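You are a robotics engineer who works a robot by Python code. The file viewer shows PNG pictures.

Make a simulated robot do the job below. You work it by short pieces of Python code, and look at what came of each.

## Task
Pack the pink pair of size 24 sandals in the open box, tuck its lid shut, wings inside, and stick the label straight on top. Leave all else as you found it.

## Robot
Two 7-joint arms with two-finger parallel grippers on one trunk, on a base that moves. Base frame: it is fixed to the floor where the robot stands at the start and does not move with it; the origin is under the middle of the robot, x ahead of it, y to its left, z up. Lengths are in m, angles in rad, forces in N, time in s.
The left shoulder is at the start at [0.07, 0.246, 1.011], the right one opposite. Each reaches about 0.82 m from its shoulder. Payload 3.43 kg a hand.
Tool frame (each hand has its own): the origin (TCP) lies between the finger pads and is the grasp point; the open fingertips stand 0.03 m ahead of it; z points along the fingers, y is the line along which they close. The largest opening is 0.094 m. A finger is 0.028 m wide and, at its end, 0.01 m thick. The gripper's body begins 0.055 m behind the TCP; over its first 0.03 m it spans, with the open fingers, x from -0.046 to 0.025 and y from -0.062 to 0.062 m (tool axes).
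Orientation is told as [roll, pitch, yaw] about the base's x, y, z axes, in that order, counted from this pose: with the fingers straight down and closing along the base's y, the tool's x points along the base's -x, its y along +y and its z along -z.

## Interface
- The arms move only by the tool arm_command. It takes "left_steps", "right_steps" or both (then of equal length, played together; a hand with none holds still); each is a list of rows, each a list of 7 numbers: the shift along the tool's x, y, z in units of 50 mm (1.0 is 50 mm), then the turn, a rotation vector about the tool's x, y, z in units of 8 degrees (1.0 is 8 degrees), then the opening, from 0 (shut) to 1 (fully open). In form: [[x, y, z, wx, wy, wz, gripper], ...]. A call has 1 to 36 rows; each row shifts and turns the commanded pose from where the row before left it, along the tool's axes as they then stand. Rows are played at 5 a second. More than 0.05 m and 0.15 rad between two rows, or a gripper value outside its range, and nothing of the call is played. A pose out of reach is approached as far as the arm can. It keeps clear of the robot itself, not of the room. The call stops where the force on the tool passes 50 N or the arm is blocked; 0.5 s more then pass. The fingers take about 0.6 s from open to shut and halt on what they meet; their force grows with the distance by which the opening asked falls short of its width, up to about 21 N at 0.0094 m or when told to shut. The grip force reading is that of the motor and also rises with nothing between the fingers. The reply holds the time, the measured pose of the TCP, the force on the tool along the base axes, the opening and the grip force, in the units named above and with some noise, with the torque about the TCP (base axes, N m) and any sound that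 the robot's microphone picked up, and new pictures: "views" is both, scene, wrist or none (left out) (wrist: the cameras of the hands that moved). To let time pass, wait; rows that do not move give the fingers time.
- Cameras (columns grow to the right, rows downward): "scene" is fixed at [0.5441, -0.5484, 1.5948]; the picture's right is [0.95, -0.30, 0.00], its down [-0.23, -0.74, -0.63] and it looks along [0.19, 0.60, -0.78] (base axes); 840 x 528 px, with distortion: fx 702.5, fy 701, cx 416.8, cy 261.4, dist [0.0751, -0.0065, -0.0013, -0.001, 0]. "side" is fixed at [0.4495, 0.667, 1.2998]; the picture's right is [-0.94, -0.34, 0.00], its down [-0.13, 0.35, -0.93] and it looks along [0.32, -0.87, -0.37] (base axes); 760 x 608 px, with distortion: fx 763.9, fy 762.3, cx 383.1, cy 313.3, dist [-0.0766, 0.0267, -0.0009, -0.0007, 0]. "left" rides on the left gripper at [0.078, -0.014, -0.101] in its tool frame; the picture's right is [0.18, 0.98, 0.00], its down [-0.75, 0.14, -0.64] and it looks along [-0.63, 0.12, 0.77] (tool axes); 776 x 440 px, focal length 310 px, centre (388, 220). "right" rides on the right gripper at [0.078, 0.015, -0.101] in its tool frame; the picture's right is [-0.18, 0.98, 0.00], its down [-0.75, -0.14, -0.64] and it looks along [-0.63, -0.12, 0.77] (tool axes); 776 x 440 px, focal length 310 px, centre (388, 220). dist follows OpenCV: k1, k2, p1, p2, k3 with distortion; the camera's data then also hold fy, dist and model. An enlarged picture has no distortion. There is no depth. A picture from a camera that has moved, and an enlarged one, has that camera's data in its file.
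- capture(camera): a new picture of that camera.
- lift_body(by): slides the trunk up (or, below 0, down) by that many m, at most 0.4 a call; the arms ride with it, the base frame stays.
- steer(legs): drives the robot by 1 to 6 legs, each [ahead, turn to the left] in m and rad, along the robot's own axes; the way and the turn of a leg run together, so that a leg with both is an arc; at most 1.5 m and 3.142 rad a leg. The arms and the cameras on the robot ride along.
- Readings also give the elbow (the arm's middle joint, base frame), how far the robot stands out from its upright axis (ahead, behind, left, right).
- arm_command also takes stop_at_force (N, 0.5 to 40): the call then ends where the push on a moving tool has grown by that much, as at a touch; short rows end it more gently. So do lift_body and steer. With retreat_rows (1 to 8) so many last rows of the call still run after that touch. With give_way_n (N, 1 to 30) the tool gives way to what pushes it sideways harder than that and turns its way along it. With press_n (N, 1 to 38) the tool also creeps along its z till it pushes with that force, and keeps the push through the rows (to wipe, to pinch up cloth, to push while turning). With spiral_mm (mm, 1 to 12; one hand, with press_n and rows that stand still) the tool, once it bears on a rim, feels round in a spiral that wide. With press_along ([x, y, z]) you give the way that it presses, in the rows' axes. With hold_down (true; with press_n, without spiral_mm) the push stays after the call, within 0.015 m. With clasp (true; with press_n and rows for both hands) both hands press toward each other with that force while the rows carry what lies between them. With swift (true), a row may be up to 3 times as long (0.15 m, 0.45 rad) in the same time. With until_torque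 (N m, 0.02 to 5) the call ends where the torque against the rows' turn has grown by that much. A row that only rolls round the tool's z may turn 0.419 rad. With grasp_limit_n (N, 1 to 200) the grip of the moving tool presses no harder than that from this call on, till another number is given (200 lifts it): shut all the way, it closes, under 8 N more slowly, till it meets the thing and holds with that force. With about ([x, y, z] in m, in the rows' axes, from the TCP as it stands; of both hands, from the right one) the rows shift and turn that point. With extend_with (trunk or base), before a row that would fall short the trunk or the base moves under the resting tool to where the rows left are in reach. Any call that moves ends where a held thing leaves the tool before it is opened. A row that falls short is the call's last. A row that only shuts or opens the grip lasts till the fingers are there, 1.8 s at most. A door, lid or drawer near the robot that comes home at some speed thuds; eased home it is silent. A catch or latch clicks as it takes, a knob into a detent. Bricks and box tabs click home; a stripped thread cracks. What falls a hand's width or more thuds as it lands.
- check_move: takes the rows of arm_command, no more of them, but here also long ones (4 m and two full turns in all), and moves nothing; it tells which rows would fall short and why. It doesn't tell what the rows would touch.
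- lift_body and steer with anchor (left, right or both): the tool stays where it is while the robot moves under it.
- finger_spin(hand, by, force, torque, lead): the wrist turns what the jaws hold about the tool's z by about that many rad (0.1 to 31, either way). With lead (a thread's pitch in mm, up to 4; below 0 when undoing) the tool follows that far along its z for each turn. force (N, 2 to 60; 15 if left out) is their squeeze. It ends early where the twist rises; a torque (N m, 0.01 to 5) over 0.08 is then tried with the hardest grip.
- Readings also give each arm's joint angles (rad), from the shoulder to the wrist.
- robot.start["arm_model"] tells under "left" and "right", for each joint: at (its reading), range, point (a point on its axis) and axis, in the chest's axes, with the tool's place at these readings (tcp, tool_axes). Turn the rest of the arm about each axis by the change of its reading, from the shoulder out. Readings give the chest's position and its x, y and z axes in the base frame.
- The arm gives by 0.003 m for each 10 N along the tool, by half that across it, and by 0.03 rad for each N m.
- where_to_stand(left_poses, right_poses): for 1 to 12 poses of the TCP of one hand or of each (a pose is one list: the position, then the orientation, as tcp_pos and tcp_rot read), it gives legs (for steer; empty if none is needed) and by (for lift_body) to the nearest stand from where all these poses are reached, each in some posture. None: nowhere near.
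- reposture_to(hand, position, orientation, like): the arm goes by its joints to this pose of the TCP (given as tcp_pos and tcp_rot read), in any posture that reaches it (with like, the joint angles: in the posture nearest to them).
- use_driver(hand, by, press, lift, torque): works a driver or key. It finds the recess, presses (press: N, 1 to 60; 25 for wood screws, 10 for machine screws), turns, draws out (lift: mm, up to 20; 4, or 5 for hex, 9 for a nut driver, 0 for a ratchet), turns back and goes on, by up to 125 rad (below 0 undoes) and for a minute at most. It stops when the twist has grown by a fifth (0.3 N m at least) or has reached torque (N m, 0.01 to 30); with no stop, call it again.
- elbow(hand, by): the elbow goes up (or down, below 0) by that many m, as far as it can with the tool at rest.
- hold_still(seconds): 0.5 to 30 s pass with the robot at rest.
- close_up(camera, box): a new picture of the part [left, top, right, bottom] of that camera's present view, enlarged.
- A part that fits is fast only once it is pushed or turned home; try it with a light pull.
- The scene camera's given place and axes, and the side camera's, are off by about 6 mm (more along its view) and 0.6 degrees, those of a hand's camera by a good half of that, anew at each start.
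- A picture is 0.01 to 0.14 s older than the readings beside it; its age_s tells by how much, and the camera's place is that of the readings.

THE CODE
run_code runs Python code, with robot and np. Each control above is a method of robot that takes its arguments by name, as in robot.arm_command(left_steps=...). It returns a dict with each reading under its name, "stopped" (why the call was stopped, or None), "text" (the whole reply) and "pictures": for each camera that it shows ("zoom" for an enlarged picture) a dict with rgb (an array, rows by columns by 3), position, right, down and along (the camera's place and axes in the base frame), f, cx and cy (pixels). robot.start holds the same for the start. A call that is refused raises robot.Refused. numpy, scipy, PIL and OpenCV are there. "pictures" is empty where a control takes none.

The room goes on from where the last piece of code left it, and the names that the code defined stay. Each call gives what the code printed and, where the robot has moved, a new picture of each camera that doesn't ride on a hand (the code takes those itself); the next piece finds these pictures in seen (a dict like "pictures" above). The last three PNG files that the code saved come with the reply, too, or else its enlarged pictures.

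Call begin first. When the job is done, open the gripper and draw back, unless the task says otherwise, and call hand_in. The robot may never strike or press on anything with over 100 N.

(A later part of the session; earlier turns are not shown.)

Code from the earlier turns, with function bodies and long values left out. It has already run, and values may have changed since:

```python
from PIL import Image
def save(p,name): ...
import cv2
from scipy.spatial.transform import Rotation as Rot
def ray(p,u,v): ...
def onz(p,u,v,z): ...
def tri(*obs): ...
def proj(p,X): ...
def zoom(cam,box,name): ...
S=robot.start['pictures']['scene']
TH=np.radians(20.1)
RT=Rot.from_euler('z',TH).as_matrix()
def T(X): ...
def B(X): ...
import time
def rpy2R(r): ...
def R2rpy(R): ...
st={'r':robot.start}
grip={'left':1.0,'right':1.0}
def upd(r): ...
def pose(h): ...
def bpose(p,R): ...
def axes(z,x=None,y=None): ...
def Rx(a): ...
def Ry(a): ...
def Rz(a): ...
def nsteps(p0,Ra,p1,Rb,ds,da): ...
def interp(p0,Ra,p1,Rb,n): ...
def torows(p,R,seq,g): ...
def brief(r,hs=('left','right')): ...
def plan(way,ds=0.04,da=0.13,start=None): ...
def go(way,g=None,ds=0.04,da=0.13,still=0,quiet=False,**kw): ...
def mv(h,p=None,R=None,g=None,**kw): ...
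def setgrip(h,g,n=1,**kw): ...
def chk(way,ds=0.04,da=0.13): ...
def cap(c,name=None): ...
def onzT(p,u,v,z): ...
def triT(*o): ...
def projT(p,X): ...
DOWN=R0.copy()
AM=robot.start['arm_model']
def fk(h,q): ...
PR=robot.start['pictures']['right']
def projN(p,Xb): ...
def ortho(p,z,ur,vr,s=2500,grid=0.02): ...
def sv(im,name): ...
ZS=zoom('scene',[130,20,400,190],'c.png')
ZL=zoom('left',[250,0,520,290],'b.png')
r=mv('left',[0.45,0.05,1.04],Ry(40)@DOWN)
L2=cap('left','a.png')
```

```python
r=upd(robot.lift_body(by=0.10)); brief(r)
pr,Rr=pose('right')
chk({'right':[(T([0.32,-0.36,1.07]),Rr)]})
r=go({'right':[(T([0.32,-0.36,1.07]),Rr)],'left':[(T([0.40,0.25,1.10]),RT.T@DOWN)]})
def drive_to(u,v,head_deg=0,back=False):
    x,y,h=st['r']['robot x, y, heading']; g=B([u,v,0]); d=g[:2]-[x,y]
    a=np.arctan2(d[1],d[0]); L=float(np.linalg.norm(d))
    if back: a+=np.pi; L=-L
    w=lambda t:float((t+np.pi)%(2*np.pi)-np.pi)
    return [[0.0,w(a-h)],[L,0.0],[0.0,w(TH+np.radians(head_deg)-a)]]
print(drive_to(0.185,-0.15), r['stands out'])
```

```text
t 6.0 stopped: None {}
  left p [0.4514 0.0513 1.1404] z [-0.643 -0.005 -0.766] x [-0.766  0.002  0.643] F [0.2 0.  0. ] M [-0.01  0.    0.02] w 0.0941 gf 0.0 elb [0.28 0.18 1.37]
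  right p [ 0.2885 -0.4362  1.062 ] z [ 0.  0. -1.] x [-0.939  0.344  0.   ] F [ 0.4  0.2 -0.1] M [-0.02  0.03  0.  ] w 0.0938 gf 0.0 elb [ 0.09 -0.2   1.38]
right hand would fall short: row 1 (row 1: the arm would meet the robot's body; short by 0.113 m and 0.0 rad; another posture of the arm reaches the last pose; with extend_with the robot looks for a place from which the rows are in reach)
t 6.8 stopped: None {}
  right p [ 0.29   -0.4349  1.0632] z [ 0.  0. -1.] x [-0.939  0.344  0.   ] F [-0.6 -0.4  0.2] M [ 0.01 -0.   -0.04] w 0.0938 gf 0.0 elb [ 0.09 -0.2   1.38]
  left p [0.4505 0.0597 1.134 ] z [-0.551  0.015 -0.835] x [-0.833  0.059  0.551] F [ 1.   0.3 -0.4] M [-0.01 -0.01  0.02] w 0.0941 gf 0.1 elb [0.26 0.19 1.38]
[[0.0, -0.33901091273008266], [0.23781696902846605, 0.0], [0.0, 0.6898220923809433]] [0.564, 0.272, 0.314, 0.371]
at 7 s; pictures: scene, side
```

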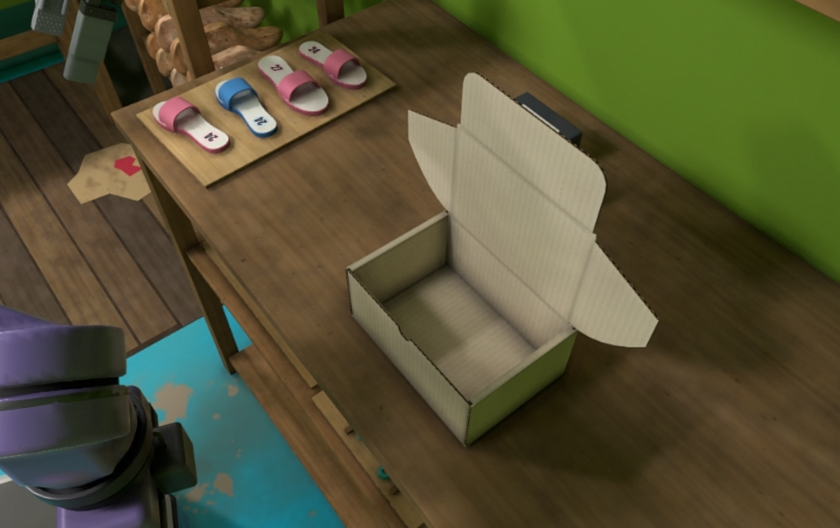

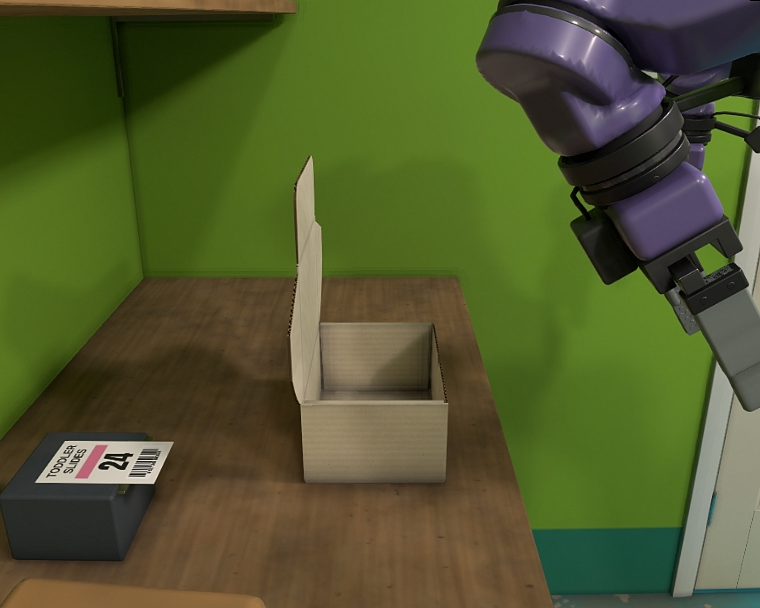

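```python
r=upd(robot.steer(legs=drive_to(0.185,-0.15))); brief(r); print(r['text'])
x,y,h=r['robot x, y, heading']; print(T([x,y,0]),np.degrees(h-TH))
```

```text
t 11.6 stopped: None {}
  left p [0.5865 0.0571 1.1334] z [-0.524 -0.171 -0.835] x [-0.804 -0.224  0.551] F [ 0.4 -0.1  0.6] M [ 0.    0.   -0.01] w 0.0941 gf 0.1 elb [0.36 0.11 1.38]
  right p [ 0.6004 -0.4622  1.0626] z [-0.001 -0.001 -1.   ] x [-1.     0.006  0.001] F [-0.3 -0.2 -0.1] M [-0.   -0.01 -0.02] w 0.0938 gf 0.1 elb [ 0.33 -0.31  1.38]
time_s: 11.6
left_tcp_pos: [0.5312, 0.2552, 1.1334]
left_tcp_rot: [-0.024, 0.583, 0.623]
left_force: [0.4, 0.0, 0.6]
left_moment: [0.0, 0.0, -0.01]
left_grip_width: 0.0941
left_grasp_force: 0.1
left_joint angles: [2.857, 0.068, 0.059, 1.641, 0.908, -2.203, 1.117]
left_elbow: [0.3019, 0.2282, 1.3832]
right_tcp_pos: [0.7227, -0.2277, 1.0626]
right_tcp_rot: [-0.001, 0.001, 0.345]
right_force: [-0.2, -0.3, -0.1]
right_moment: [0.0, -0.01, -0.02]
right_grip_width: 0.0938
right_grasp_force: 0.1
right_joint angles: [2.96, -0.335, -0.377, 2.019, 0.787, -1.306, -0.169]
right_elbow: [0.4134, -0.1819, 1.3757]
trunk travel left (down, up): [-0.691, 0.149]
robot x, y, heading: [0.224, -0.0787, 0.34]
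stands out: [0.565, 0.272, 0.314, 0.372]
chest position: [0.2234, -0.078, 1.11]
chest axes: [[0.9415, 0.337, -0.0003], [-0.337, 0.9415, 0.0004], [0.0004, -0.0003, 1.0]]
[ 0.1833 -0.1509  0.    ] -0.6194349655520117
at 12 s; pictures: scene, side
```

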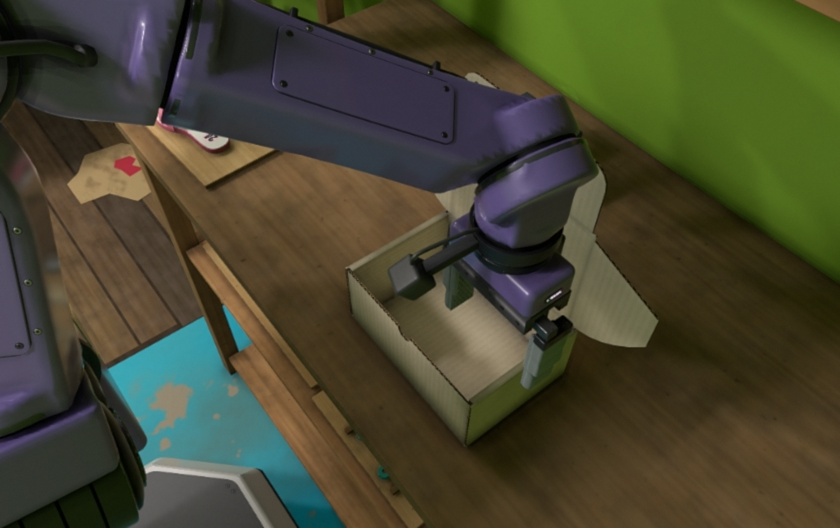

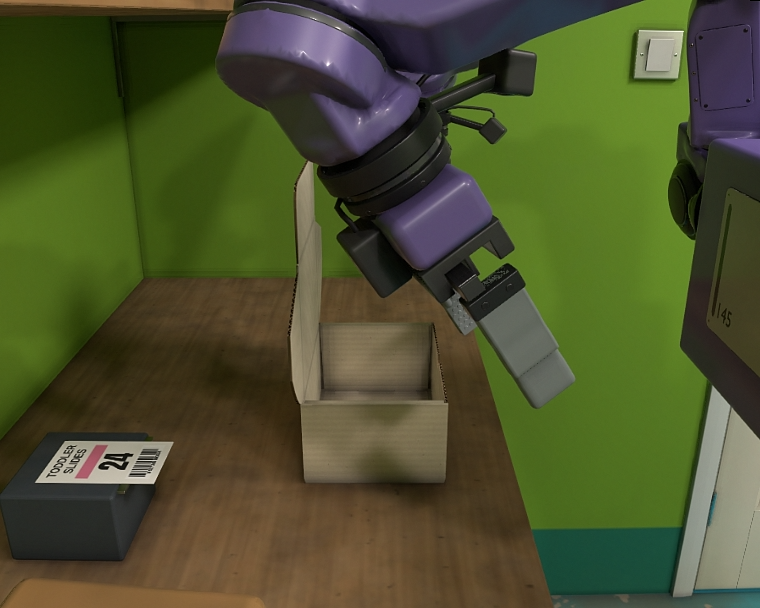

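```python
def extra(r):
    return [l for l in r['text'].split('\n') if not any(l.startswith(k) for k in ('time_s','left_','right_','trunk travel','robot x','stands out','chest ','left joints','right joints'))]
def brief(r,hs=('left','right')):
    print('t',r['time_s'],'stopped:',r['stopped'],extra(r),'chest z',r['chest position'][2])
    for h in hs:
        p,R=pose(h)
        print(' ',h,'p',p,'z',R[:,2].round(3),'x',R[:,0].round(3),'F',T(r[h+'_force']).round(1),'M',T(r[h+'_moment']).round(2),'w',r[h+'_grip_width'],'gf',r[h+'_grasp_force'],'elb',T(r[h+'_elbow']).round(2))
class Short(Exception): pass
def go(way,g=None,ds=0.04,da=0.13,still=0,quiet=False,check=True,**kw):
    seq=plan(way,ds,da)
    gg={h:(grip[h] if g is None else (g[h] if isinstance(g,dict) else g)) for h in way}
    rows={h:torows(*pose(h),seq[h],gg[h])+[[0,0,0,0,0,0,float(gg[h])]]*still for h in way}
    n=len(next(iter(rows.values())))
    if check:
        k=int(np.ceil(len(seq[next(iter(way))])/36))
        c=robot.check_move(**{h+'_steps':torows(*pose(h),seq[h][::-1][::k][::-1],gg[h]) for h in way})
        if 'would fall short' in c['text']: raise Short(c['text'])
    grip.update(gg)
    for i in range(0,n,36):
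        r=upd(robot.arm_command(**{h+'_steps':rows[h][i:i+36] for h in way},**kw))
        if r['stopped'] or extra(r): break
    if not quiet or r['stopped'] or extra(r): brief(r,list(way))
    return r
CAL={'left':[],'right':[]}
def calshot(h,name=None):
    r=upd(robot.hold_still(seconds=0.5))
    p=cap(h,name); p['tcp']=np.array(r[h+'_tcp_pos']); p['R']=rpy2R(r[h+'_tcp_rot']); CAL[h].append(p); return p
chk({'right':[([0.60,-0.40,1.06],DOWN)]})
calshot('right','a.png')
mv('left',[0.62,0.12,1.06],DOWN); calshot('left','b.png')
mv('right',[0.64,-0.56,1.03],Rz(20)@DOWN); calshot('right','c.png')
```

```text
right hand would fall short: row 1 (row 1: the arm would meet the robot's body; short by 0.061 m and 0.0 rad; another posture of the arm reaches the last pose; with extend_with the robot looks for a place from which the rows are in reach)
t 14.0 stopped: None [] chest z 1.1097
  left p [0.6216 0.1207 1.0628] z [-0.001  0.003 -1.   ] x [-1.    -0.003  0.001] F [-0.3  0.6  0.4] M [-0.03 -0.01  0.03] w 0.0941 gf 0.1 elb [0.33 0.25 1.35]
t 15.7 stopped: None [] chest z 1.1099
  right p [ 0.6393 -0.5605  1.0288] z [-0.001  0.002 -1.   ] x [-0.941 -0.337  0.   ] F [ 0.2  0.  -0.2] M [0.02 0.03 0.  ] w 0.0938 gf 0.0 elb [ 0.38 -0.41  1.37]
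at 16 s; pictures: scene, side, a.png, b.png, c.png
```

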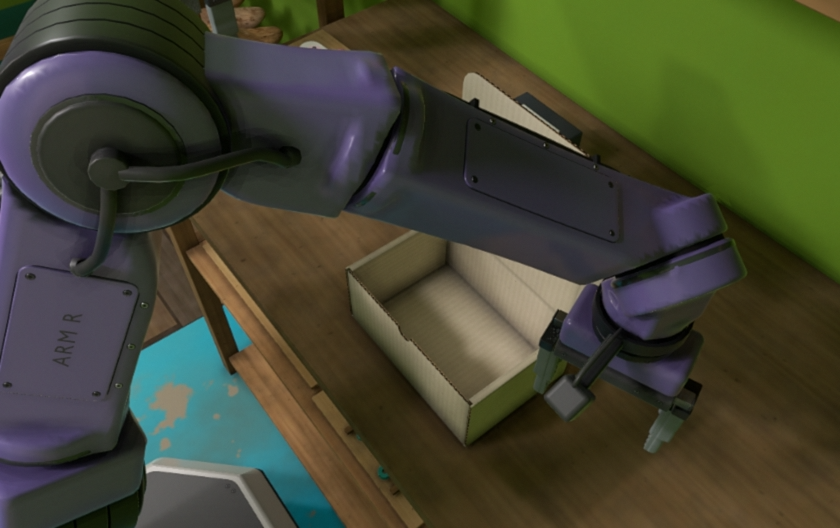

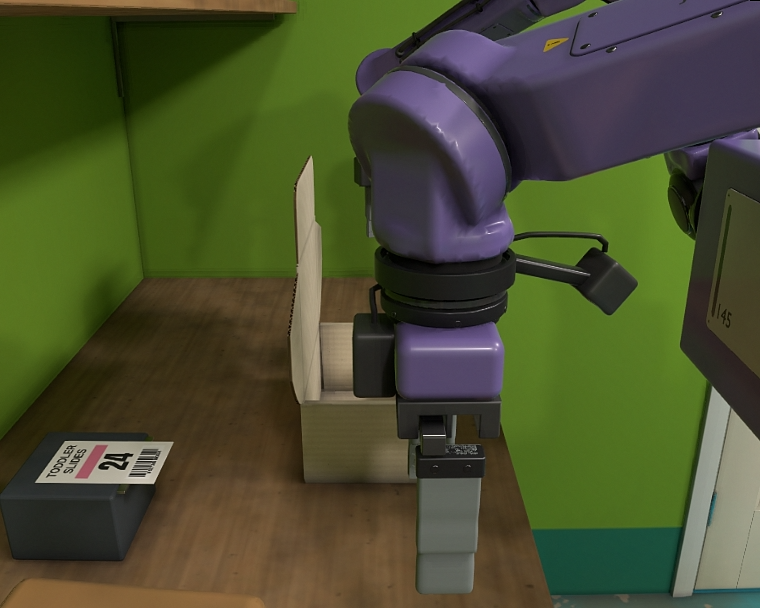

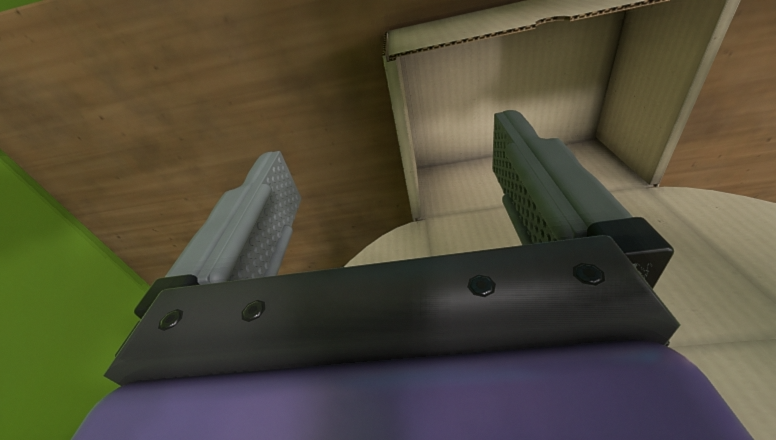

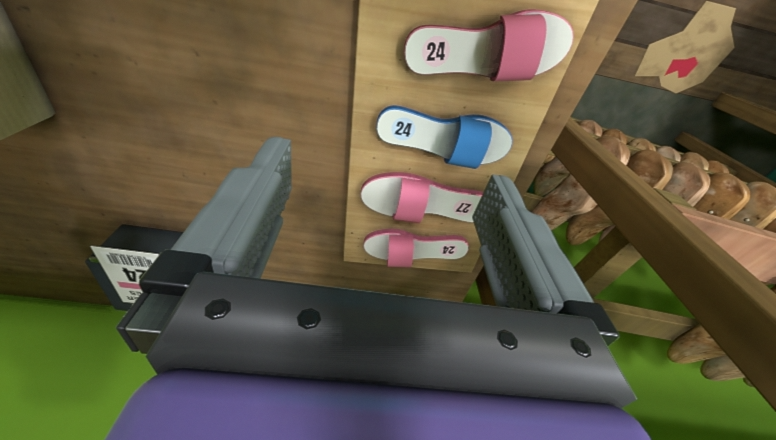

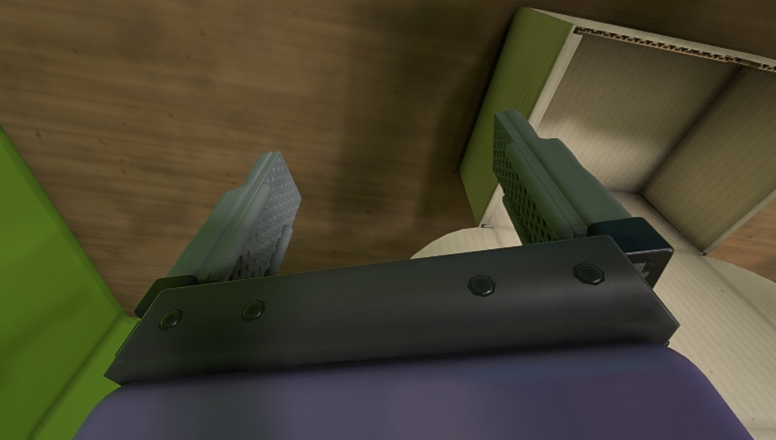

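```python
from scipy.optimize import least_squares
def chestT(u=None,v=None,z=None):
    r=st['r']
    if u is None: return T(r['chest position']), RT.T@np.array(r['chest axes']).T
    return np.array([u,v,z]),np.eye(3)
def fkT(h,q,ch=None):
    c,C=ch or chestT(); p,R,pts=fk(h,q); return c+C@p,C@R,[c+C@x for x in pts]
def ik(h,p,R,q0,ch=None,w=1e-3):
    lo,hi=np.array(AM[h]['range']).T; q0=np.clip(q0,lo+1e-3,hi-1e-3)
    def f(q):
        a,A,_=fkT(h,q,ch); return np.r_[(a-p),0.2*Rot.from_matrix(R.T@A).as_rotvec(),w*(q-q0)]
    s=least_squares(f,q0,bounds=(lo,hi),max_nfev=60); return s.x,np.linalg.norm(s.fun[:6])
def postures(h,p,R,ch=None,n=40,seed=0):
    rng=np.random.default_rng(seed);lo,hi=np.array(AM[h]['range']).T;out=[]
    for i in range(n):
        q,e=ik(h,np.array(p),R,rng.uniform(lo,hi),ch)
        if e<1e-3: out.append((fkT(h,q,ch)[2][3],q,np.min(np.minimum(q-lo,hi-q))))
    out.sort(key=lambda t:t[0][2]); return out
print(np.array(st['r']['chest axes']), fkT('right',st['r']['right_joint angles'])[0],pose('right')[0])
for h in ('right','left'):
    print(h,st['r'][h+'_joint angles'])
    for e,q,m in postures(h,*pose(h)): print(e.round(2),q.round(2),round(m,2))
```

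```text
[[ 0.9417  0.3364 -0.0001]
 [-0.3364  0.9417  0.0001]
 [ 0.0001  0.      1.    ]] [ 0.6409 -0.5596  1.0288] [ 0.6393 -0.5609  1.0287]
right [2.756, -0.023, -0.476, 1.794, 0.559, -1.201, -0.581]
[ 0.36 -0.66  1.07] [1.01 1.23 2.54 1.8  0.28 2.77 2.04] 0.02
[ 0.36 -0.67  1.07] [1.03 1.24 2.52 1.8  0.31 2.74 2.07] 0.05
[ 0.35 -0.67  1.08] [ 1.05  1.25  2.49  1.8  -0.48 -2.71  1.26] 0.07
[ 0.35 -0.67  1.09] [ 1.14  1.28  2.38  1.8  -0.53 -2.62  1.19] 0.18
[ 0.35 -0.67  1.09] [1.18 1.29 2.34 1.8  0.5  2.58 2.2 ] 0.23
[ 0.34 -0.67  1.11] [ 1.36  1.33  2.12  1.8  -0.58 -2.47  1.07] 0.39
[ 0.34 -0.67  1.13] [ 1.71  1.36  1.72  1.8  -0.61 -2.33  0.97] 0.53
[ 0.34 -0.67  1.13] [ 1.72  1.36  1.71  1.8  -0.61 -2.33  0.96] 0.54
[ 0.33 -0.67  1.14] [ 1.95  1.36  1.45  1.8  -0.62 -2.25  0.91] 0.61
[ 0.33 -0.67  1.14] [-1.15  1.79 -1.74  1.8  -0.62 -2.24  0.9 ] 0.0
[ 0.33 -0.67  1.14] [-1.15  1.79 -1.74  1.8   0.91  2.24  2.44] 0.0
[ 0.33 -0.67  1.15] [ 2.08  1.35  1.3   1.8  -0.63 -2.21  0.88] 0.65
[ 0.32 -0.67  1.18] [-0.65  1.85 -2.31  1.8  -0.63 -2.06  0.77] 0.25
[ 0.32 -0.67  1.18] [2.53 1.29 0.78 1.8  1.15 2.04 2.53] 0.44
[ 0.32 -0.67  1.19] [2.6  1.26 0.69 1.8  1.19 2.   2.54] 0.37
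[ 0.32 -0.66  1.2 ] [-0.45  1.92 -2.57  1.8  -0.61 -1.94  0.68] 0.0
[ 0.32 -0.66  1.2 ] [-0.45  1.92 -2.57  1.8  -0.61 -1.94  0.68] 0.0
[ 0.32 -0.66  1.22] [2.78 1.17 0.45 1.8  1.36 1.87 2.58] 0.19
[ 0.32 -0.66  1.22] [ 2.78  1.16  0.44  1.8  -0.59 -1.86  0.62] 0.18
[ 0.32 -0.66  1.22] [ 2.8   1.14  0.41  1.8  -0.59 -1.84  0.6 ] 0.16
[ 0.32 -0.61  1.29] [2.94 0.85 0.09 1.8  1.8  1.53 2.58] 0.03
[ 0.32 -0.61  1.3 ] [ 2.94  0.84  0.08  1.8  -0.44 -1.52  0.32] 0.03
[ 0.32 -0.6   1.3 ] [ 2.95  0.8   0.05  1.8  -0.41 -1.5   0.29] 0.02
[ 0.44 -0.31  1.31] [ 2.45 -0.4  -0.88  1.8  -2.75  1.46  1.4 ] 0.0
[ 0.44 -0.31  1.31] [ 2.45 -0.4  -0.88  1.8  -2.75  1.46  1.4 ] 0.0
[ 0.33 -0.55  1.34] [ 2.94  0.55 -0.11  1.8   2.21  1.31  2.45] 0.03
[ 0.38 -0.41  1.37] [ 2.77 -0.   -0.46  1.8   0.52 -1.19 -0.56] 0.2
[ 0.37 -0.44  1.37] [ 2.81  0.1  -0.39  1.8   2.86  1.18  2.04] 0.0
left [2.964, 0.593, 0.267, 1.977, -0.251, -1.445, 0.894]
[0.42 0.34 1.09] [1.35 1.06 2.25 1.98 0.37 2.86 2.76] 0.0
[0.42 0.34 1.09] [1.35 1.06 2.25 1.98 0.37 2.86 2.76] 0.0
[0.42 0.34 1.09] [ 1.35  1.06  2.25  1.98 -0.18 -2.86  2.22] 0.0
[0.41 0.34 1.11] [ 1.47  1.09  2.11  1.98 -0.31 -2.67  2.04] 0.19
[0.41 0.34 1.11] [ 1.47  1.1   2.1   1.98 -0.31 -2.66  2.03] 0.2
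[0.41 0.34 1.12] [ 1.54  1.11  2.02  1.98 -0.35 -2.59  1.96] 0.28
[0.41 0.34 1.12] [1.55 1.12 2.01 1.98 0.69 2.58 3.  ] 0.0
[0.41 0.34 1.12] [1.55 1.12 2.01 1.98 0.69 2.58 3.  ] 0.0
[0.4  0.34 1.13] [ 1.63  1.13  1.93  1.98 -0.39 -2.51  1.89] 0.35
[0.4  0.35 1.14] [ 1.7   1.14  1.84  1.98 -0.41 -2.45  1.84] 0.41
[0.38 0.35 1.18] [ 2.1   1.15  1.39  1.98 -0.47 -2.2   1.63] 0.53
[0.38 0.35 1.19] [ 2.17  1.14  1.31  1.98 -0.48 -2.16  1.6 ] 0.53
[0.38 0.35 1.19] [-0.93  2.01 -1.88  1.98 -0.48 -2.14  1.58] 0.23
[0.38 0.35 1.19] [ 2.23  1.13  1.24  1.98 -0.48 -2.13  1.57] 0.53
[0.37 0.34 1.22] [ 2.43  1.09  1.01  1.98  1.33  2.01 -3.  ] 0.0
[0.37 0.34 1.22] [ 2.43  1.09  1.01  1.98  1.33  2.01 -3.  ] 0.0
[0.37 0.34 1.22] [ 2.44  1.09  1.    1.98  1.33  2.   -3.  ] 0.0
[0.37 0.34 1.22] [ 2.44  1.09  1.    1.98  1.33  2.   -3.  ] 0.0
[0.37 0.34 1.22] [ 2.46  1.08  0.97  1.98  1.35  1.99 -3.  ] 0.0
[0.36 0.34 1.23] [-0.62  2.08 -2.24  1.98 -0.48 -1.95  1.42] 0.33
[0.35 0.31 1.28] [ 2.76  0.91  0.59  1.98  1.64  1.74 -2.98] 0.02
[0.35 0.31 1.28] [ 2.77  0.91  0.59  1.98 -0.43 -1.73  1.23] 0.2
[0.35 0.31 1.28] [-0.36  2.24 -2.57  1.98 -0.43 -1.72  1.22] 0.0
[0.34 0.3  1.3 ] [ 2.86  0.81  0.46  1.98 -0.39 -1.63  1.12] 0.11
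[0.34 0.29 1.31] [ 2.87  0.79  0.44  1.98 -0.38 -1.61  1.1 ] 0.1
[0.34 0.29 1.31] [ 2.87  0.79  0.44  1.98  1.81  1.61 -3.  ] 0.0
[0.33 0.27 1.33] [ 2.93  0.68  0.33  1.98 -0.31 -1.51  0.98] 0.03
[0.33 0.25 1.34] [ 2.96  0.61  0.28  1.98 -0.26 -1.46  0.91] 0.01
[0.33 0.25 1.35] [ 2.97  0.59  0.26  1.98 -0.25 -1.44  0.89] 0.0
at 16 s; pictures: none, as the robot has not moved
```

```python
r=upd(robot.elbow(hand='right',by=-0.19)); brief(r,['right']); print(r['right_joint angles'])
r=upd(robot.elbow(hand='left',by=-0.10)); brief(r,['left']); print(r['left_joint angles'])
mv('left',[0.62,0.20,0.98],Ry(15)@DOWN); calshot('left','a.png')
mv('left',[0.74,0.19,0.98],Rz(-25)@DOWN); calshot('left','b.png')
mv('left',[0.80,0.17,0.96],Rz(20)@DOWN); calshot('left','c.png')
```

```text
t 18.8 stopped: None [] chest z 1.1102
  right p [ 0.6391 -0.5606  1.029 ] z [ 0.    -0.001 -1.   ] x [-0.941 -0.338 -0.   ] F [ 0.5 -0.1 -0.3] M [ 0.01 -0.    0.03] w 0.0938 gf 0.1 elb [ 0.33 -0.67  1.18]
[2.494, 1.288, 0.82, 1.798, -0.628, -2.049, 0.766]
t 20.3 stopped: None [] chest z 1.1103
  left p [0.6206 0.1204 1.0617] z [-0.001  0.003 -1.   ] x [-1.    -0.003  0.001] F [-0.5 -0.  -0.1] M [ 0.04 -0.   -0.01] w 0.0941 gf 0.1 elb [0.36 0.33 1.25]
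[2.634, 1.007, 0.761, 1.979, -0.471, -1.855, 1.34]
t 21.6 stopped: None [] chest z 1.1121
  left p [0.6216 0.201  0.9774] z [-0.257 -0.007 -0.966] x [-0.966  0.002  0.257] F [-0.3 -0.3 -0.3] M [-0.01  0.   -0.01] w 0.0941 gf 0.2 elb [0.37 0.34 1.21]
t 23.5 stopped: None [] chest z 1.1118
  left p [0.7377 0.1868 0.9832] z [-0.004 -0.001 -1.   ] x [-0.906  0.424  0.003] F [-0.2  0.5 -0.1] M [ 0.01 -0.    0.03] w 0.0941 gf 0.1 elb [0.43 0.31 1.21]
t 25.9 stopped: None [] chest z 1.11
  left p [0.8002 0.1704 0.9585] z [ 0.002 -0.    -1.   ] x [-0.94  -0.341 -0.002] F [-1.2  0.2 -0.3] M [0.01 0.02 0.01] w 0.0941 gf 0.0 elb [0.48 0.25 1.21]
at 26 s; pictures: scene, side, a.png, b.png, c.png
```

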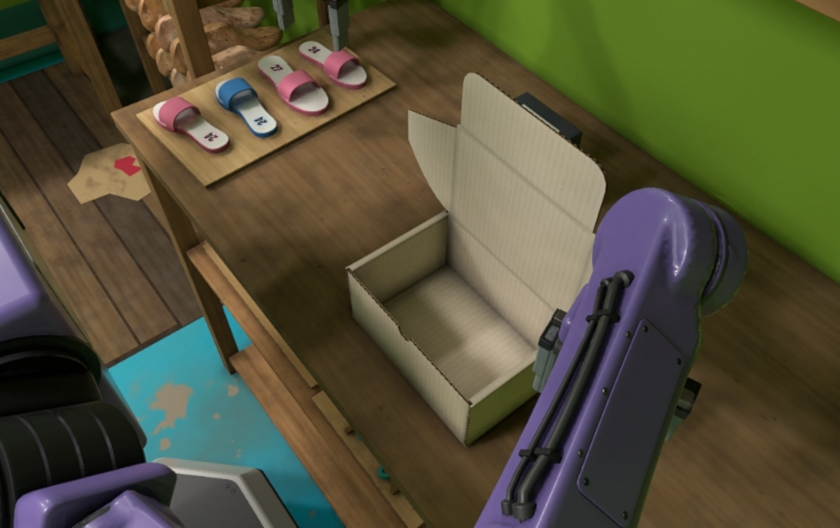

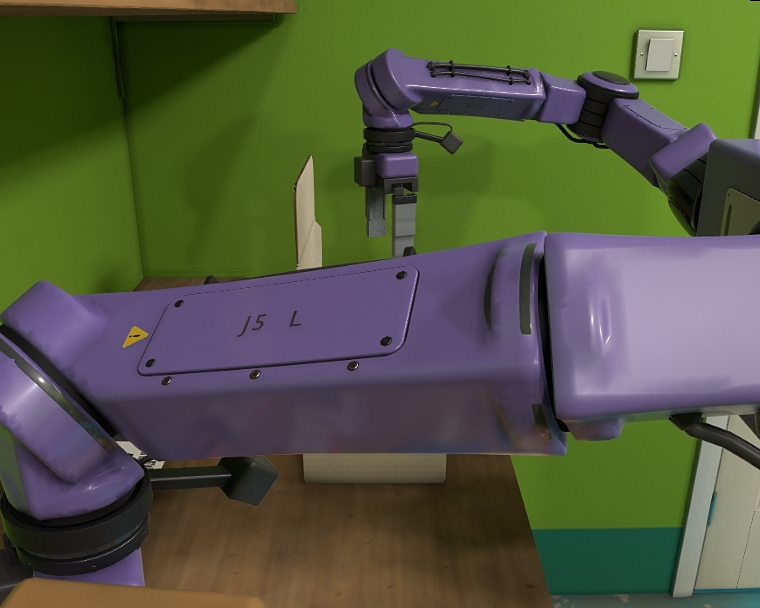

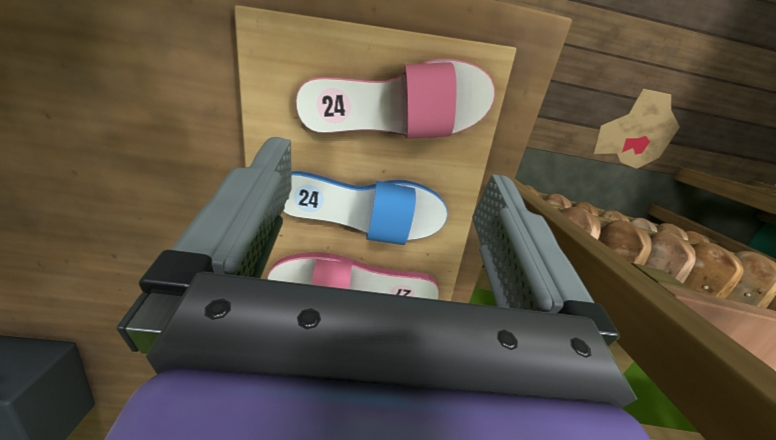

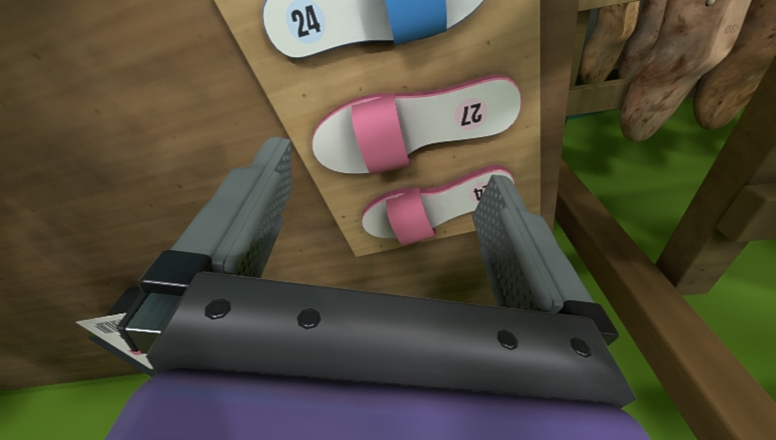

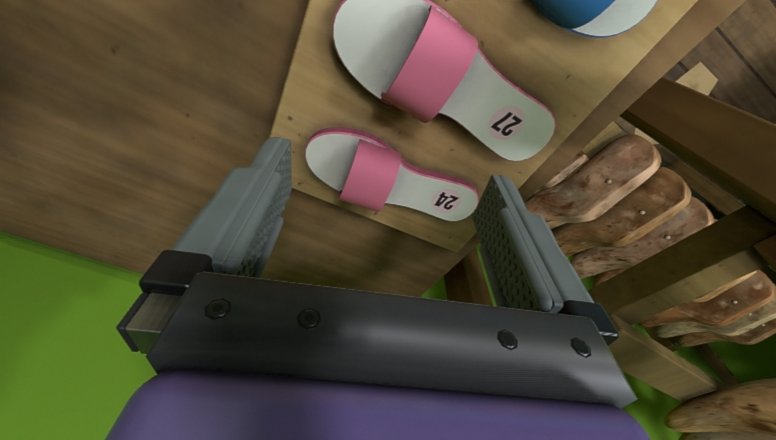

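```python
def gmask(h):
    m=np.ones((440,776),'uint8')
    if h=='left': poly=[(90,440),(110,330),(135,262),(230,160),(270,130),(298,132),(298,215),(275,270),(485,290),(465,210),(490,168),(520,172),(560,225),(625,320),(650,400),(680,440)]
    else: poly=[(60,440),(95,375),(135,280),(215,190),(260,145),(288,145),(308,200),(285,265),(505,238),(488,165),(488,105),(525,103),(565,135),(680,240),(690,330),(770,440)]
    cv2.fillPoly(m,[np.array(poly,'int32')],0); return m
def feats(p,z,ur,vr,s,mask=None):
    im=ortho(p,z,ur,vr,s,0); q=dict(p); mk=mask if mask is not None else np.ones(p['rgb'].shape[:2],'uint8')
    q['rgb']=np.dstack([mk*255]*3); m=(ortho(q,z,ur,vr,s,0)[...,0]>250).astype('uint8')
    g=cv2.cvtColor(im,cv2.COLOR_RGB2GRAY).astype('f4'); g=np.log(g+8)
    g=cv2.GaussianBlur(g,(0,0),1.0)-cv2.GaussianBlur(g,(0,0),7)
    return g,m
def track(ps,masks,z,ur,vr,s=1200,hw=13,sr=14,step=14,thr=0.8):
    G=[feats(p,z,ur,vr,s,m) for p,m in zip(ps,masks)]
    E=[cv2.erode(m,np.ones((2*hw+9,2*hw+9),'uint8')) for g,m in G]
    tracks=[];used=np.zeros(G[0][0].shape,'uint8')
    for i,(g,m) in enumerate(G):
        b=hw+sr+1;e=E[i].copy();e[:b]=0;e[-b:]=0;e[:,:b]=0;e[:,-b:]=0; e[used>0]=0
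        c=cv2.goodFeaturesToTrack(g,400,0.001,step,mask=e,blockSize=13)
        if c is None: continue
        for x,y in c[:,0].astype(int):
            t=g[y-hw:y+hw+1,x-hw:x+hw+1];tr=[(i,x,y)]
            for j,(g2,m2) in enumerate(G):
                if j==i or not E[j][y,x]: continue
                w=cv2.matchTemplate(g2[y-hw-sr:y+hw+sr+1,x-hw-sr:x+hw+sr+1],t,cv2.TM_CCOEFF_NORMED)
                _,mx,_,(a,bb)=cv2.minMaxLoc(w)
                if mx<thr or min(a,bb)<1 or max(a,bb)>2*sr-1: continue
                Hx=np.array([[w[bb,a+1]+w[bb,a-1]-2*mx,(w[bb+1,a+1]+w[bb-1,a-1]-w[bb+1,a-1]-w[bb-1,a+1])/4],[0,w[bb+1,a]+w[bb-1,a]-2*mx]]);Hx[1,0]=Hx[0,1]
                if np.linalg.eigvalsh(Hx).max()>-0.012: continue
                d=-np.linalg.solve(Hx,[(w[bb,a+1]-w[bb,a-1])/2,(w[bb+1,a]-w[bb-1,a])/2])
                tr.append((j,x+a-sr+d[0],y+bb-sr+d[1]))
            if len(tr)>1:
                cv2.circle(used,(int(x),int(y)),step//2,1,-1)
                tracks.append([(j,*projT(ps[j],[ur[1]-yy/s,vr[1]-xx/s,z])) for j,xx,yy in tr])
    return tracks
t0=time.time()
ps=CAL['left'];ms=[gmask('left')]*len(ps)
trk=track(ps,ms,0.835,(0.48,1.0),(-0.15,0.36))
print(len(trk),np.bincount([len(t) for t in trk]),time.time()-t0)
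P=[triT(*[(ps[j],u,v) for j,u,v in t]) for t in trk]
for (X,e),t in list(zip(P,trk))[:60]: print(X,e,[j for j,_,_ in t])
```

```text
92 [ 0  0 80 12] 4.651430368423462
[0.6025 0.1646 0.8421] [0.4, 0.4] [0, 1]
[0.8417 0.256  0.8441] [0.2, 0.2] [0, 3]
[0.6519 0.2348 0.8517] [0.6, 0.6] [0, 1]
[0.6937 0.2346 0.8646] [0.5, 0.5] [0, 1]
[0.9053 0.1107 0.8351] [0.9, 0.9] [0, 2]
[0.5956 0.2572 0.8599] [1.4, 1.4] [0, 1]
[0.6923 0.127  0.8433] [1.3, 1.3] [0, 2]
[0.5888 0.1404 0.8399] [0.5, 0.5] [0, 1]
[0.7862 0.2054 0.8434] [0.5, 0.5] [0, 3]
[0.8507 0.1106 0.8339] [1.1, 1.1] [0, 2]
[0.5822 0.1934 0.8441] [0.1, 0.1] [0, 1]
[0.5979 0.1322 0.8396] [0.5, 0.5] [0, 1]
[0.8338 0.1663 0.8467] [1.7, 1.3, 0.6] [0, 2, 3]
[0.8626 0.2079 0.8511] [1.3, 1.3] [0, 3]
[0.8955 0.1406 0.8365] [0.9, 0.9] [0, 2]
[0.7015 0.1945 0.8453] [0.8, 0.8] [0, 1]
[0.5612 0.2885 0.8342] [0.3, 0.3] [0, 1]
[0.5859 0.2842 0.8449] [1.3, 1.3] [0, 1]
[0.8966 0.0428 0.8208] [0.5, 0.5] [0, 3]
[0.7831 0.1216 0.8451] [1.3, 1.4, 1.4] [0, 2, 3]
[0.7254 0.1236 0.8335] [1.3, 1.3] [0, 2]
[ 0.6477 -0.0674  0.8184] [0.6, 0.6] [0, 1]
[0.6667 0.2686 0.8442] [0.5, 0.5] [0, 1]
[0.8711 0.1387 0.8464] [0.9, 0.9] [0, 2]
[ 0.6958 -0.0559  0.8203] [0.6, 1.8, 2.3] [0, 1, 2]
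[0.8741 0.1678 0.844 ] [1.1, 1.1] [0, 3]
[0.8258 0.1928 0.845 ] [1.1, 1.1] [0, 2]
[0.8642 0.1131 0.8346] [1.0, 1.0] [0, 2]
[0.5887 0.1768 0.8424] [0.3, 0.3] [0, 1]
[ 0.8011 -0.1149  0.8204] [0.5, 1.8, 2.2] [0, 1, 2]
[0.5639 0.3171 0.8288] [0.2, 0.2] [0, 1]
[0.6856 0.1654 0.8413] [0.7, 0.7] [0, 1]
[0.6726 0.2021 0.8598] [0.3, 0.3] [0, 1]
[0.7958 0.1121 0.8396] [2.0, 3.9, 2.4] [0, 2, 3]
[0.5805 0.1679 0.8421] [0.4, 0.4] [0, 1]
[ 0.7557 -0.0967  0.8205] [0.6, 1.8, 2.2] [0, 1, 2]
[0.9111 0.0957 0.8352] [0.9, 0.9] [0, 2]
[0.5878 0.1263 0.8399] [0.1, 0.1] [0, 1]
[0.5964 0.1583 0.842 ] [0.4, 0.4] [1, 0]
[0.6869 0.2398 0.8666] [0.2, 0.2] [1, 0]
[0.5952 0.2566 0.86  ] [1.4, 1.4] [1, 0]
[0.6453 0.2098 0.8482] [0.0, 0.0] [1, 0]
[0.5665 0.2856 0.8361] [0.3, 0.3] [1, 0]
[ 0.6476 -0.0674  0.8184] [0.6, 0.6] [1, 0]
[0.584  0.2817 0.8446] [1.2, 1.2] [1, 0]
[0.6637 0.2653 0.845 ] [0.6, 0.6] [1, 0]
[0.7151 0.21   0.8461] [0.5, 0.5] [1, 0]
[0.5955 0.2855 0.8431] [1.3, 1.3] [1, 0]
[0.6868 0.2686 0.8451] [0.6, 0.6] [1, 0]
[ 0.6984 -0.0576  0.8202] [1.8, 0.6, 2.3] [1, 0, 2]
[0.7297 0.2875 0.8425] [2.2, 4.6, 3.2] [1, 2, 3]
[ 0.8044 -0.1148  0.8205] [1.8, 0.5, 2.2] [1, 0, 2]
[0.5593 0.271  0.8492] [0.2, 0.2] [1, 0]
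[ 0.7925 -0.0862  0.817 ] [1.9, 1.9] [1, 2]
[0.6082 0.3057 0.8371] [0.2, 0.2] [1, 0]
[0.696  0.1582 0.8414] [1.6, 1.0, 2.3] [1, 0, 2]
[0.7129 0.2248 0.8432] [0.1, 0.1] [1, 2]
[0.5551 0.3026 0.8606] [2.9, 2.9] [1, 0]
[0.6205 0.0704 0.8248] [0.3, 0.3] [1, 0]
[ 0.7356 -0.0125  0.8161] [1.9, 1.9] [1, 2]
at 26 s; pictures: none, as the robot has not moved
```

```python
HE={'left':np.zeros(6),'right':np.zeros(6)}
def corr(p,d):
    "apply a correction (translation in camera axes, rotvec in camera axes)"
    C=np.column_stack([p['right'],p['down'],p['along']]); q=dict(p)
    q['position']=np.array(p['position'])+C@d[:3]; C=C@Rot.from_rotvec(d[3:]).as_matrix()
    q['right'],q['down'],q['along']=C.T; return q
def ba(ps,trk,prior=(0.0035,0.006),plane=None):
    def f(x):
        qs=[corr(corr(p,x[:6]),x[6+6*i:12+6*i]) for i,p in enumerate(ps)];res=[]
        for t in trk:
            X,_=tri(*[(qs[j],u,v) for j,u,v in t])
            for j,u,v in t:
                a,b=projN(qs[j],X);res+=[(a-u)/0.4,(b-v)/0.4]
        pr=np.r_[x[:3]/prior[0],x[3:6]/prior[1],x[6:]/np.tile([5e-4]*3+[1.2e-3]*3,len(ps))]
        res=np.array(res); res=np.sign(res)*np.sqrt(2*np.log1p(res**2/2))
        return np.r_[res,pr]
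    s=least_squares(f,np.zeros(6+6*len(ps)),x_scale=1e-3,max_nfev=15)
    cov=np.linalg.inv(s.jac.T@s.jac); return s.x,np.sqrt(np.diag(cov))[:6],np.sqrt(np.mean(s.fun**2))
x,sd,rms=ba(ps,trk);print(x[:6],sd,rms);print(x[6:].reshape(-1,6))
HE['left']=x[:6]
qs=[corr(p,HE['left']) for p in ps]
P=[triT(*[(qs[j],u,v) for j,u,v in t]) for t in trk]
print(np.sort([round(X[2],4) for X,e in P if max(e)<0.8]))
a=ortho(qs[1],0.843,(0.53,0.64),(0.11,0.31),4000,0.01);b=ortho(qs[3],0.843,(0.79,0.90),(0.11,0.31),4000,0.01)
sv(np.vstack([b,a[:,:b.shape[1]]]),'a.png')
```

```text
[-0.0012 -0.0035 -0.0045 -0.0004 -0.0026 -0.0017] [0.0012 0.0017 0.0018 0.0029 0.0029 0.0032] 0.7870061990396315
[[ 0.0001  0.0001 -0.0001 -0.0002  0.0001 -0.0007]
 [-0.      0.0002 -0.0001 -0.0001 -0.0001 -0.0009]
 [ 0.     -0.0004  0.0002  0.0004  0.      0.0007]
 [-0.0001  0.     -0.0002 -0.0001 -0.0002  0.0008]]
[0.8202 0.8207 0.8208 0.821  0.821  0.821  0.8216 0.8219 0.822  0.822
 0.8221 0.8221 0.8222 0.8222 0.8222 0.8224 0.8238 0.8241 0.827  0.8298
 0.83   0.8303 0.8305 0.8307 0.8307 0.8308 0.831  0.8311 0.8313 0.8314
 0.8314 0.8316 0.8318 0.8325 0.8403 0.8405 0.8405 0.8406 0.8406 0.8407
 0.8408 0.841  0.8412 0.8412 0.8413 0.8413 0.8415 0.8415 0.8415 0.8416
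 0.8416 0.8417 0.8417 0.8418 0.8418 0.8419 0.8419 0.842  0.842  0.842
 0.8421 0.8421 0.8423 0.8424 0.8424 0.8424 0.8428 0.8433 0.8435 0.8436
 0.8455 0.8462 0.8465 0.8474 0.85   0.8596 0.8639 0.8657]
at 26 s; pictures: a.png
```

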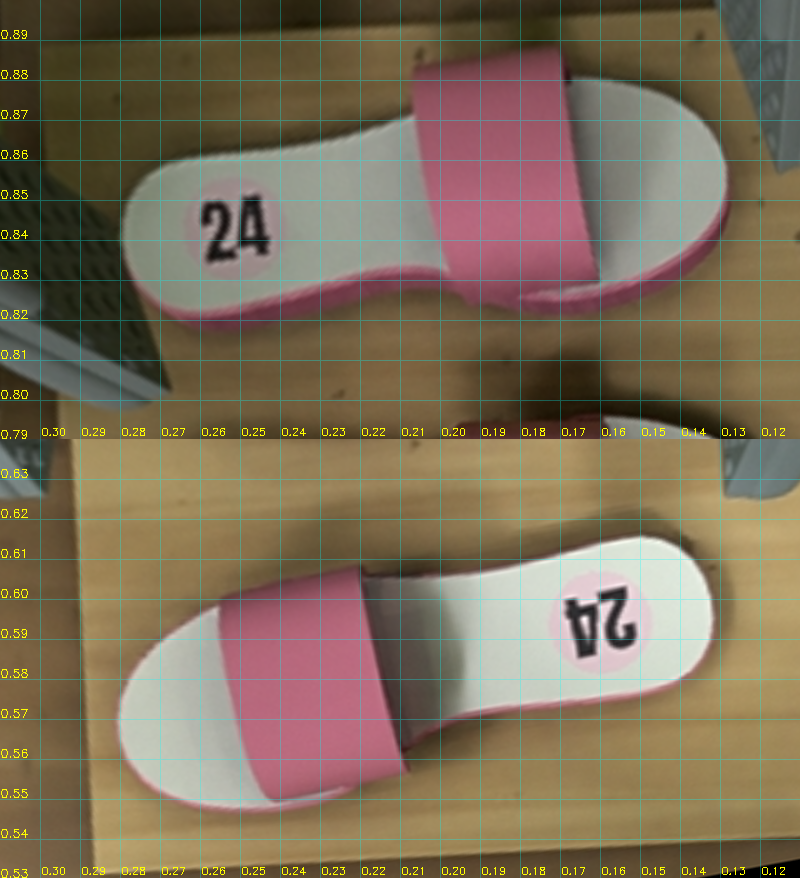

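```python
def tcp_from_tip(tip,R): return np.array(tip,float)-0.03*R[:,2]
def capc(h,name=None): 
    p=cap(h,name); return corr(p,HE[h])
def zoomc(h,box,name): return corr(zoom(h,box,name),HE.get(h,np.zeros(6)))
def mark(p,pts,name,col=(255,0,0)):
    im=np.asarray(p['rgb']).astype('uint8').copy()
    for X in pts:
        a,b=projT(p,X); cv2.drawMarker(im,(int(round(a)),int(round(b))),col,cv2.MARKER_CROSS,9,1)
    sv(im,name)
RG1=Rz(6.5)@Ry(-10)@DOWN
tip1=np.array([0.853,0.183,0.848])
mv('left',tcp_from_tip(tip1+[0,0,0.045],RG1),RG1,g=0.7)
p=calshot('left'); p=corr(p,HE['left']); mark(p,[[0.853,0.183,0.867]],'a.png')
sv(np.vstack([ortho(p,0.867,(0.80,0.90),(0.11,0.29),4000,0.01),ortho(qs[3],0.867,(0.80,0.90),(0.11,0.29),4000,0.01)]),'b.png')
z=zoom('scene',[270,0,400,110],'c.png')
```

```text
t 27.8 stopped: None [] chest z 1.11
  left p [0.8474 0.1843 0.9226] z [ 0.167  0.02  -0.986] x [-0.98  -0.11  -0.168] F [-0.3  0.4 -0.2] M [-0.01  0.01  0.01] w 0.066 gf 0.0 elb [0.49 0.25 1.18]
at 28 s; pictures: scene, side, a.png, b.png, c.png
```

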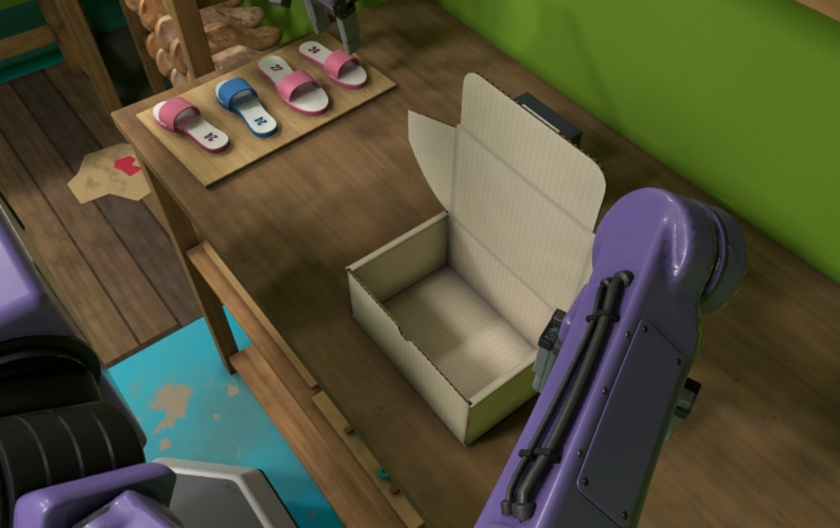

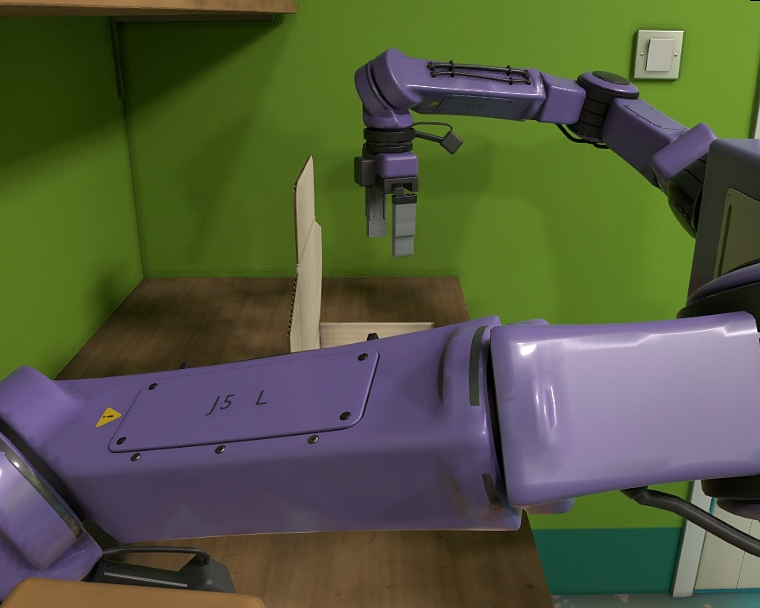

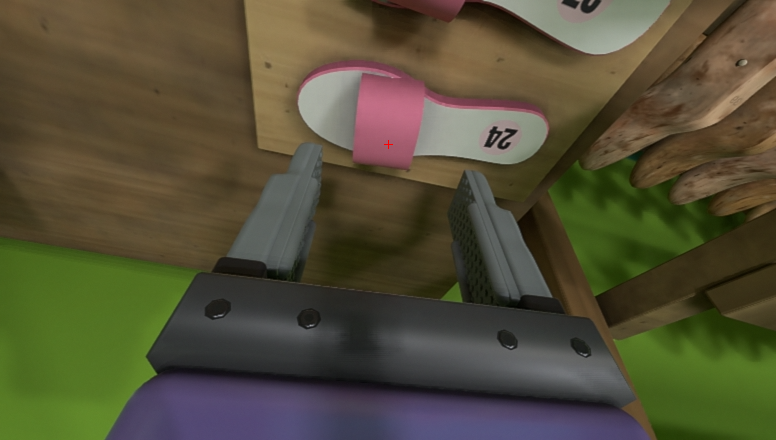

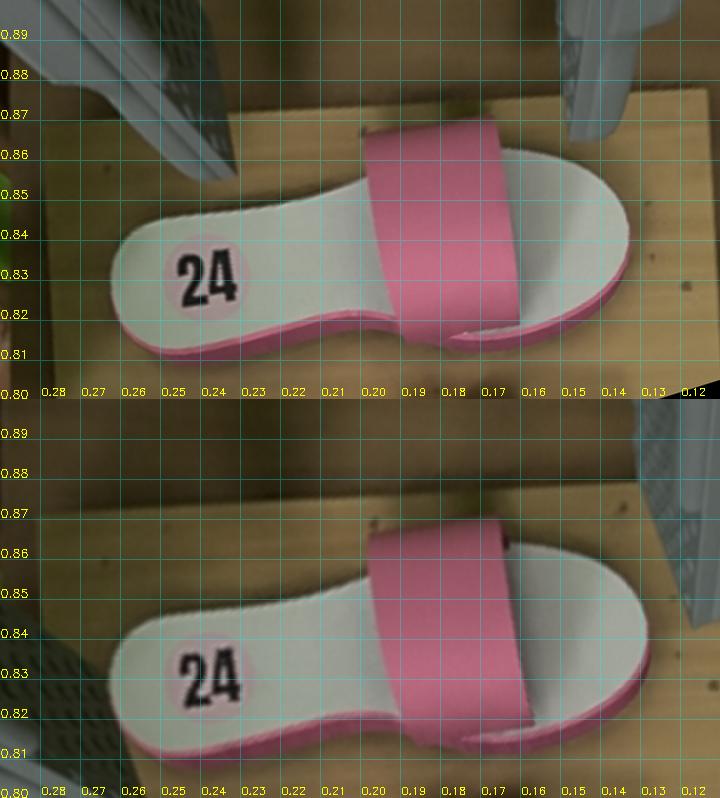

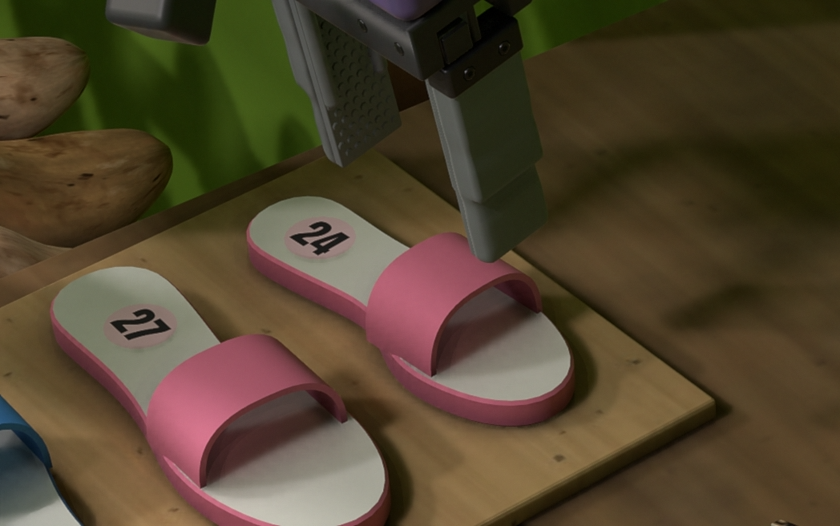

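```python
RG1=Rz(6)@Ry(-10)@DOWN
tip1=np.array([0.853,0.181,0.848])
r=mv('left',tcp_from_tip(tip1,RG1),RG1,ds=0.01,stop_at_force=5)
if not r['stopped']:
    setgrip('left',0.0,grasp_limit_n=12)
    setgrip('left',0.0,n=2)
    G1=pose('left')
    zoom('scene',[270,0,400,110],'a.png')
    mv('left',G1[0]+[0,0,0.03],ds=0.01)
    cap('left','b.png'); zoom('scene',[270,0,400,110],'c.png')
```

```text
t 30.7 stopped: None [] chest z 1.1109
  left p [0.8484 0.1801 0.8772] z [ 0.175  0.019 -0.984] x [-0.979 -0.101 -0.176] F [ 0.5  0.1 -0.2] M [ 0.   -0.02 -0.02] w 0.066 gf 0.1 elb [0.5  0.24 1.16]
t 32.5 stopped: None [] chest z 1.1109
  left p [0.8487 0.18   0.8774] z [ 0.169  0.015 -0.986] x [-0.98  -0.103 -0.169] F [-0.1  0.8  0.6] M [-0.03 -0.01 -0.02] w 0.0341 gf 10.0 elb [0.5  0.24 1.16]
t 33.0 stopped: None [] chest z 1.1109
  left p [0.8485 0.1796 0.8774] z [ 0.169  0.015 -0.986] x [-0.98  -0.103 -0.169] F [-0.5 -0.1 -0.5] M [-0.02  0.01  0.01] w 0.0339 gf 12.5 elb [0.5  0.24 1.16]
t 34.2 stopped: None [] chest z 1.1109
  left p [0.8475 0.1812 0.9085] z [ 0.169  0.015 -0.986] x [-0.98  -0.103 -0.169] F [-0.2  0.2  0.1] M [-0.02 -0.02 -0.04] w 0.0338 gf 12.3 elb [0.5  0.24 1.17]
at 34 s; pictures: scene, side, a.png, b.png, c.png
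```

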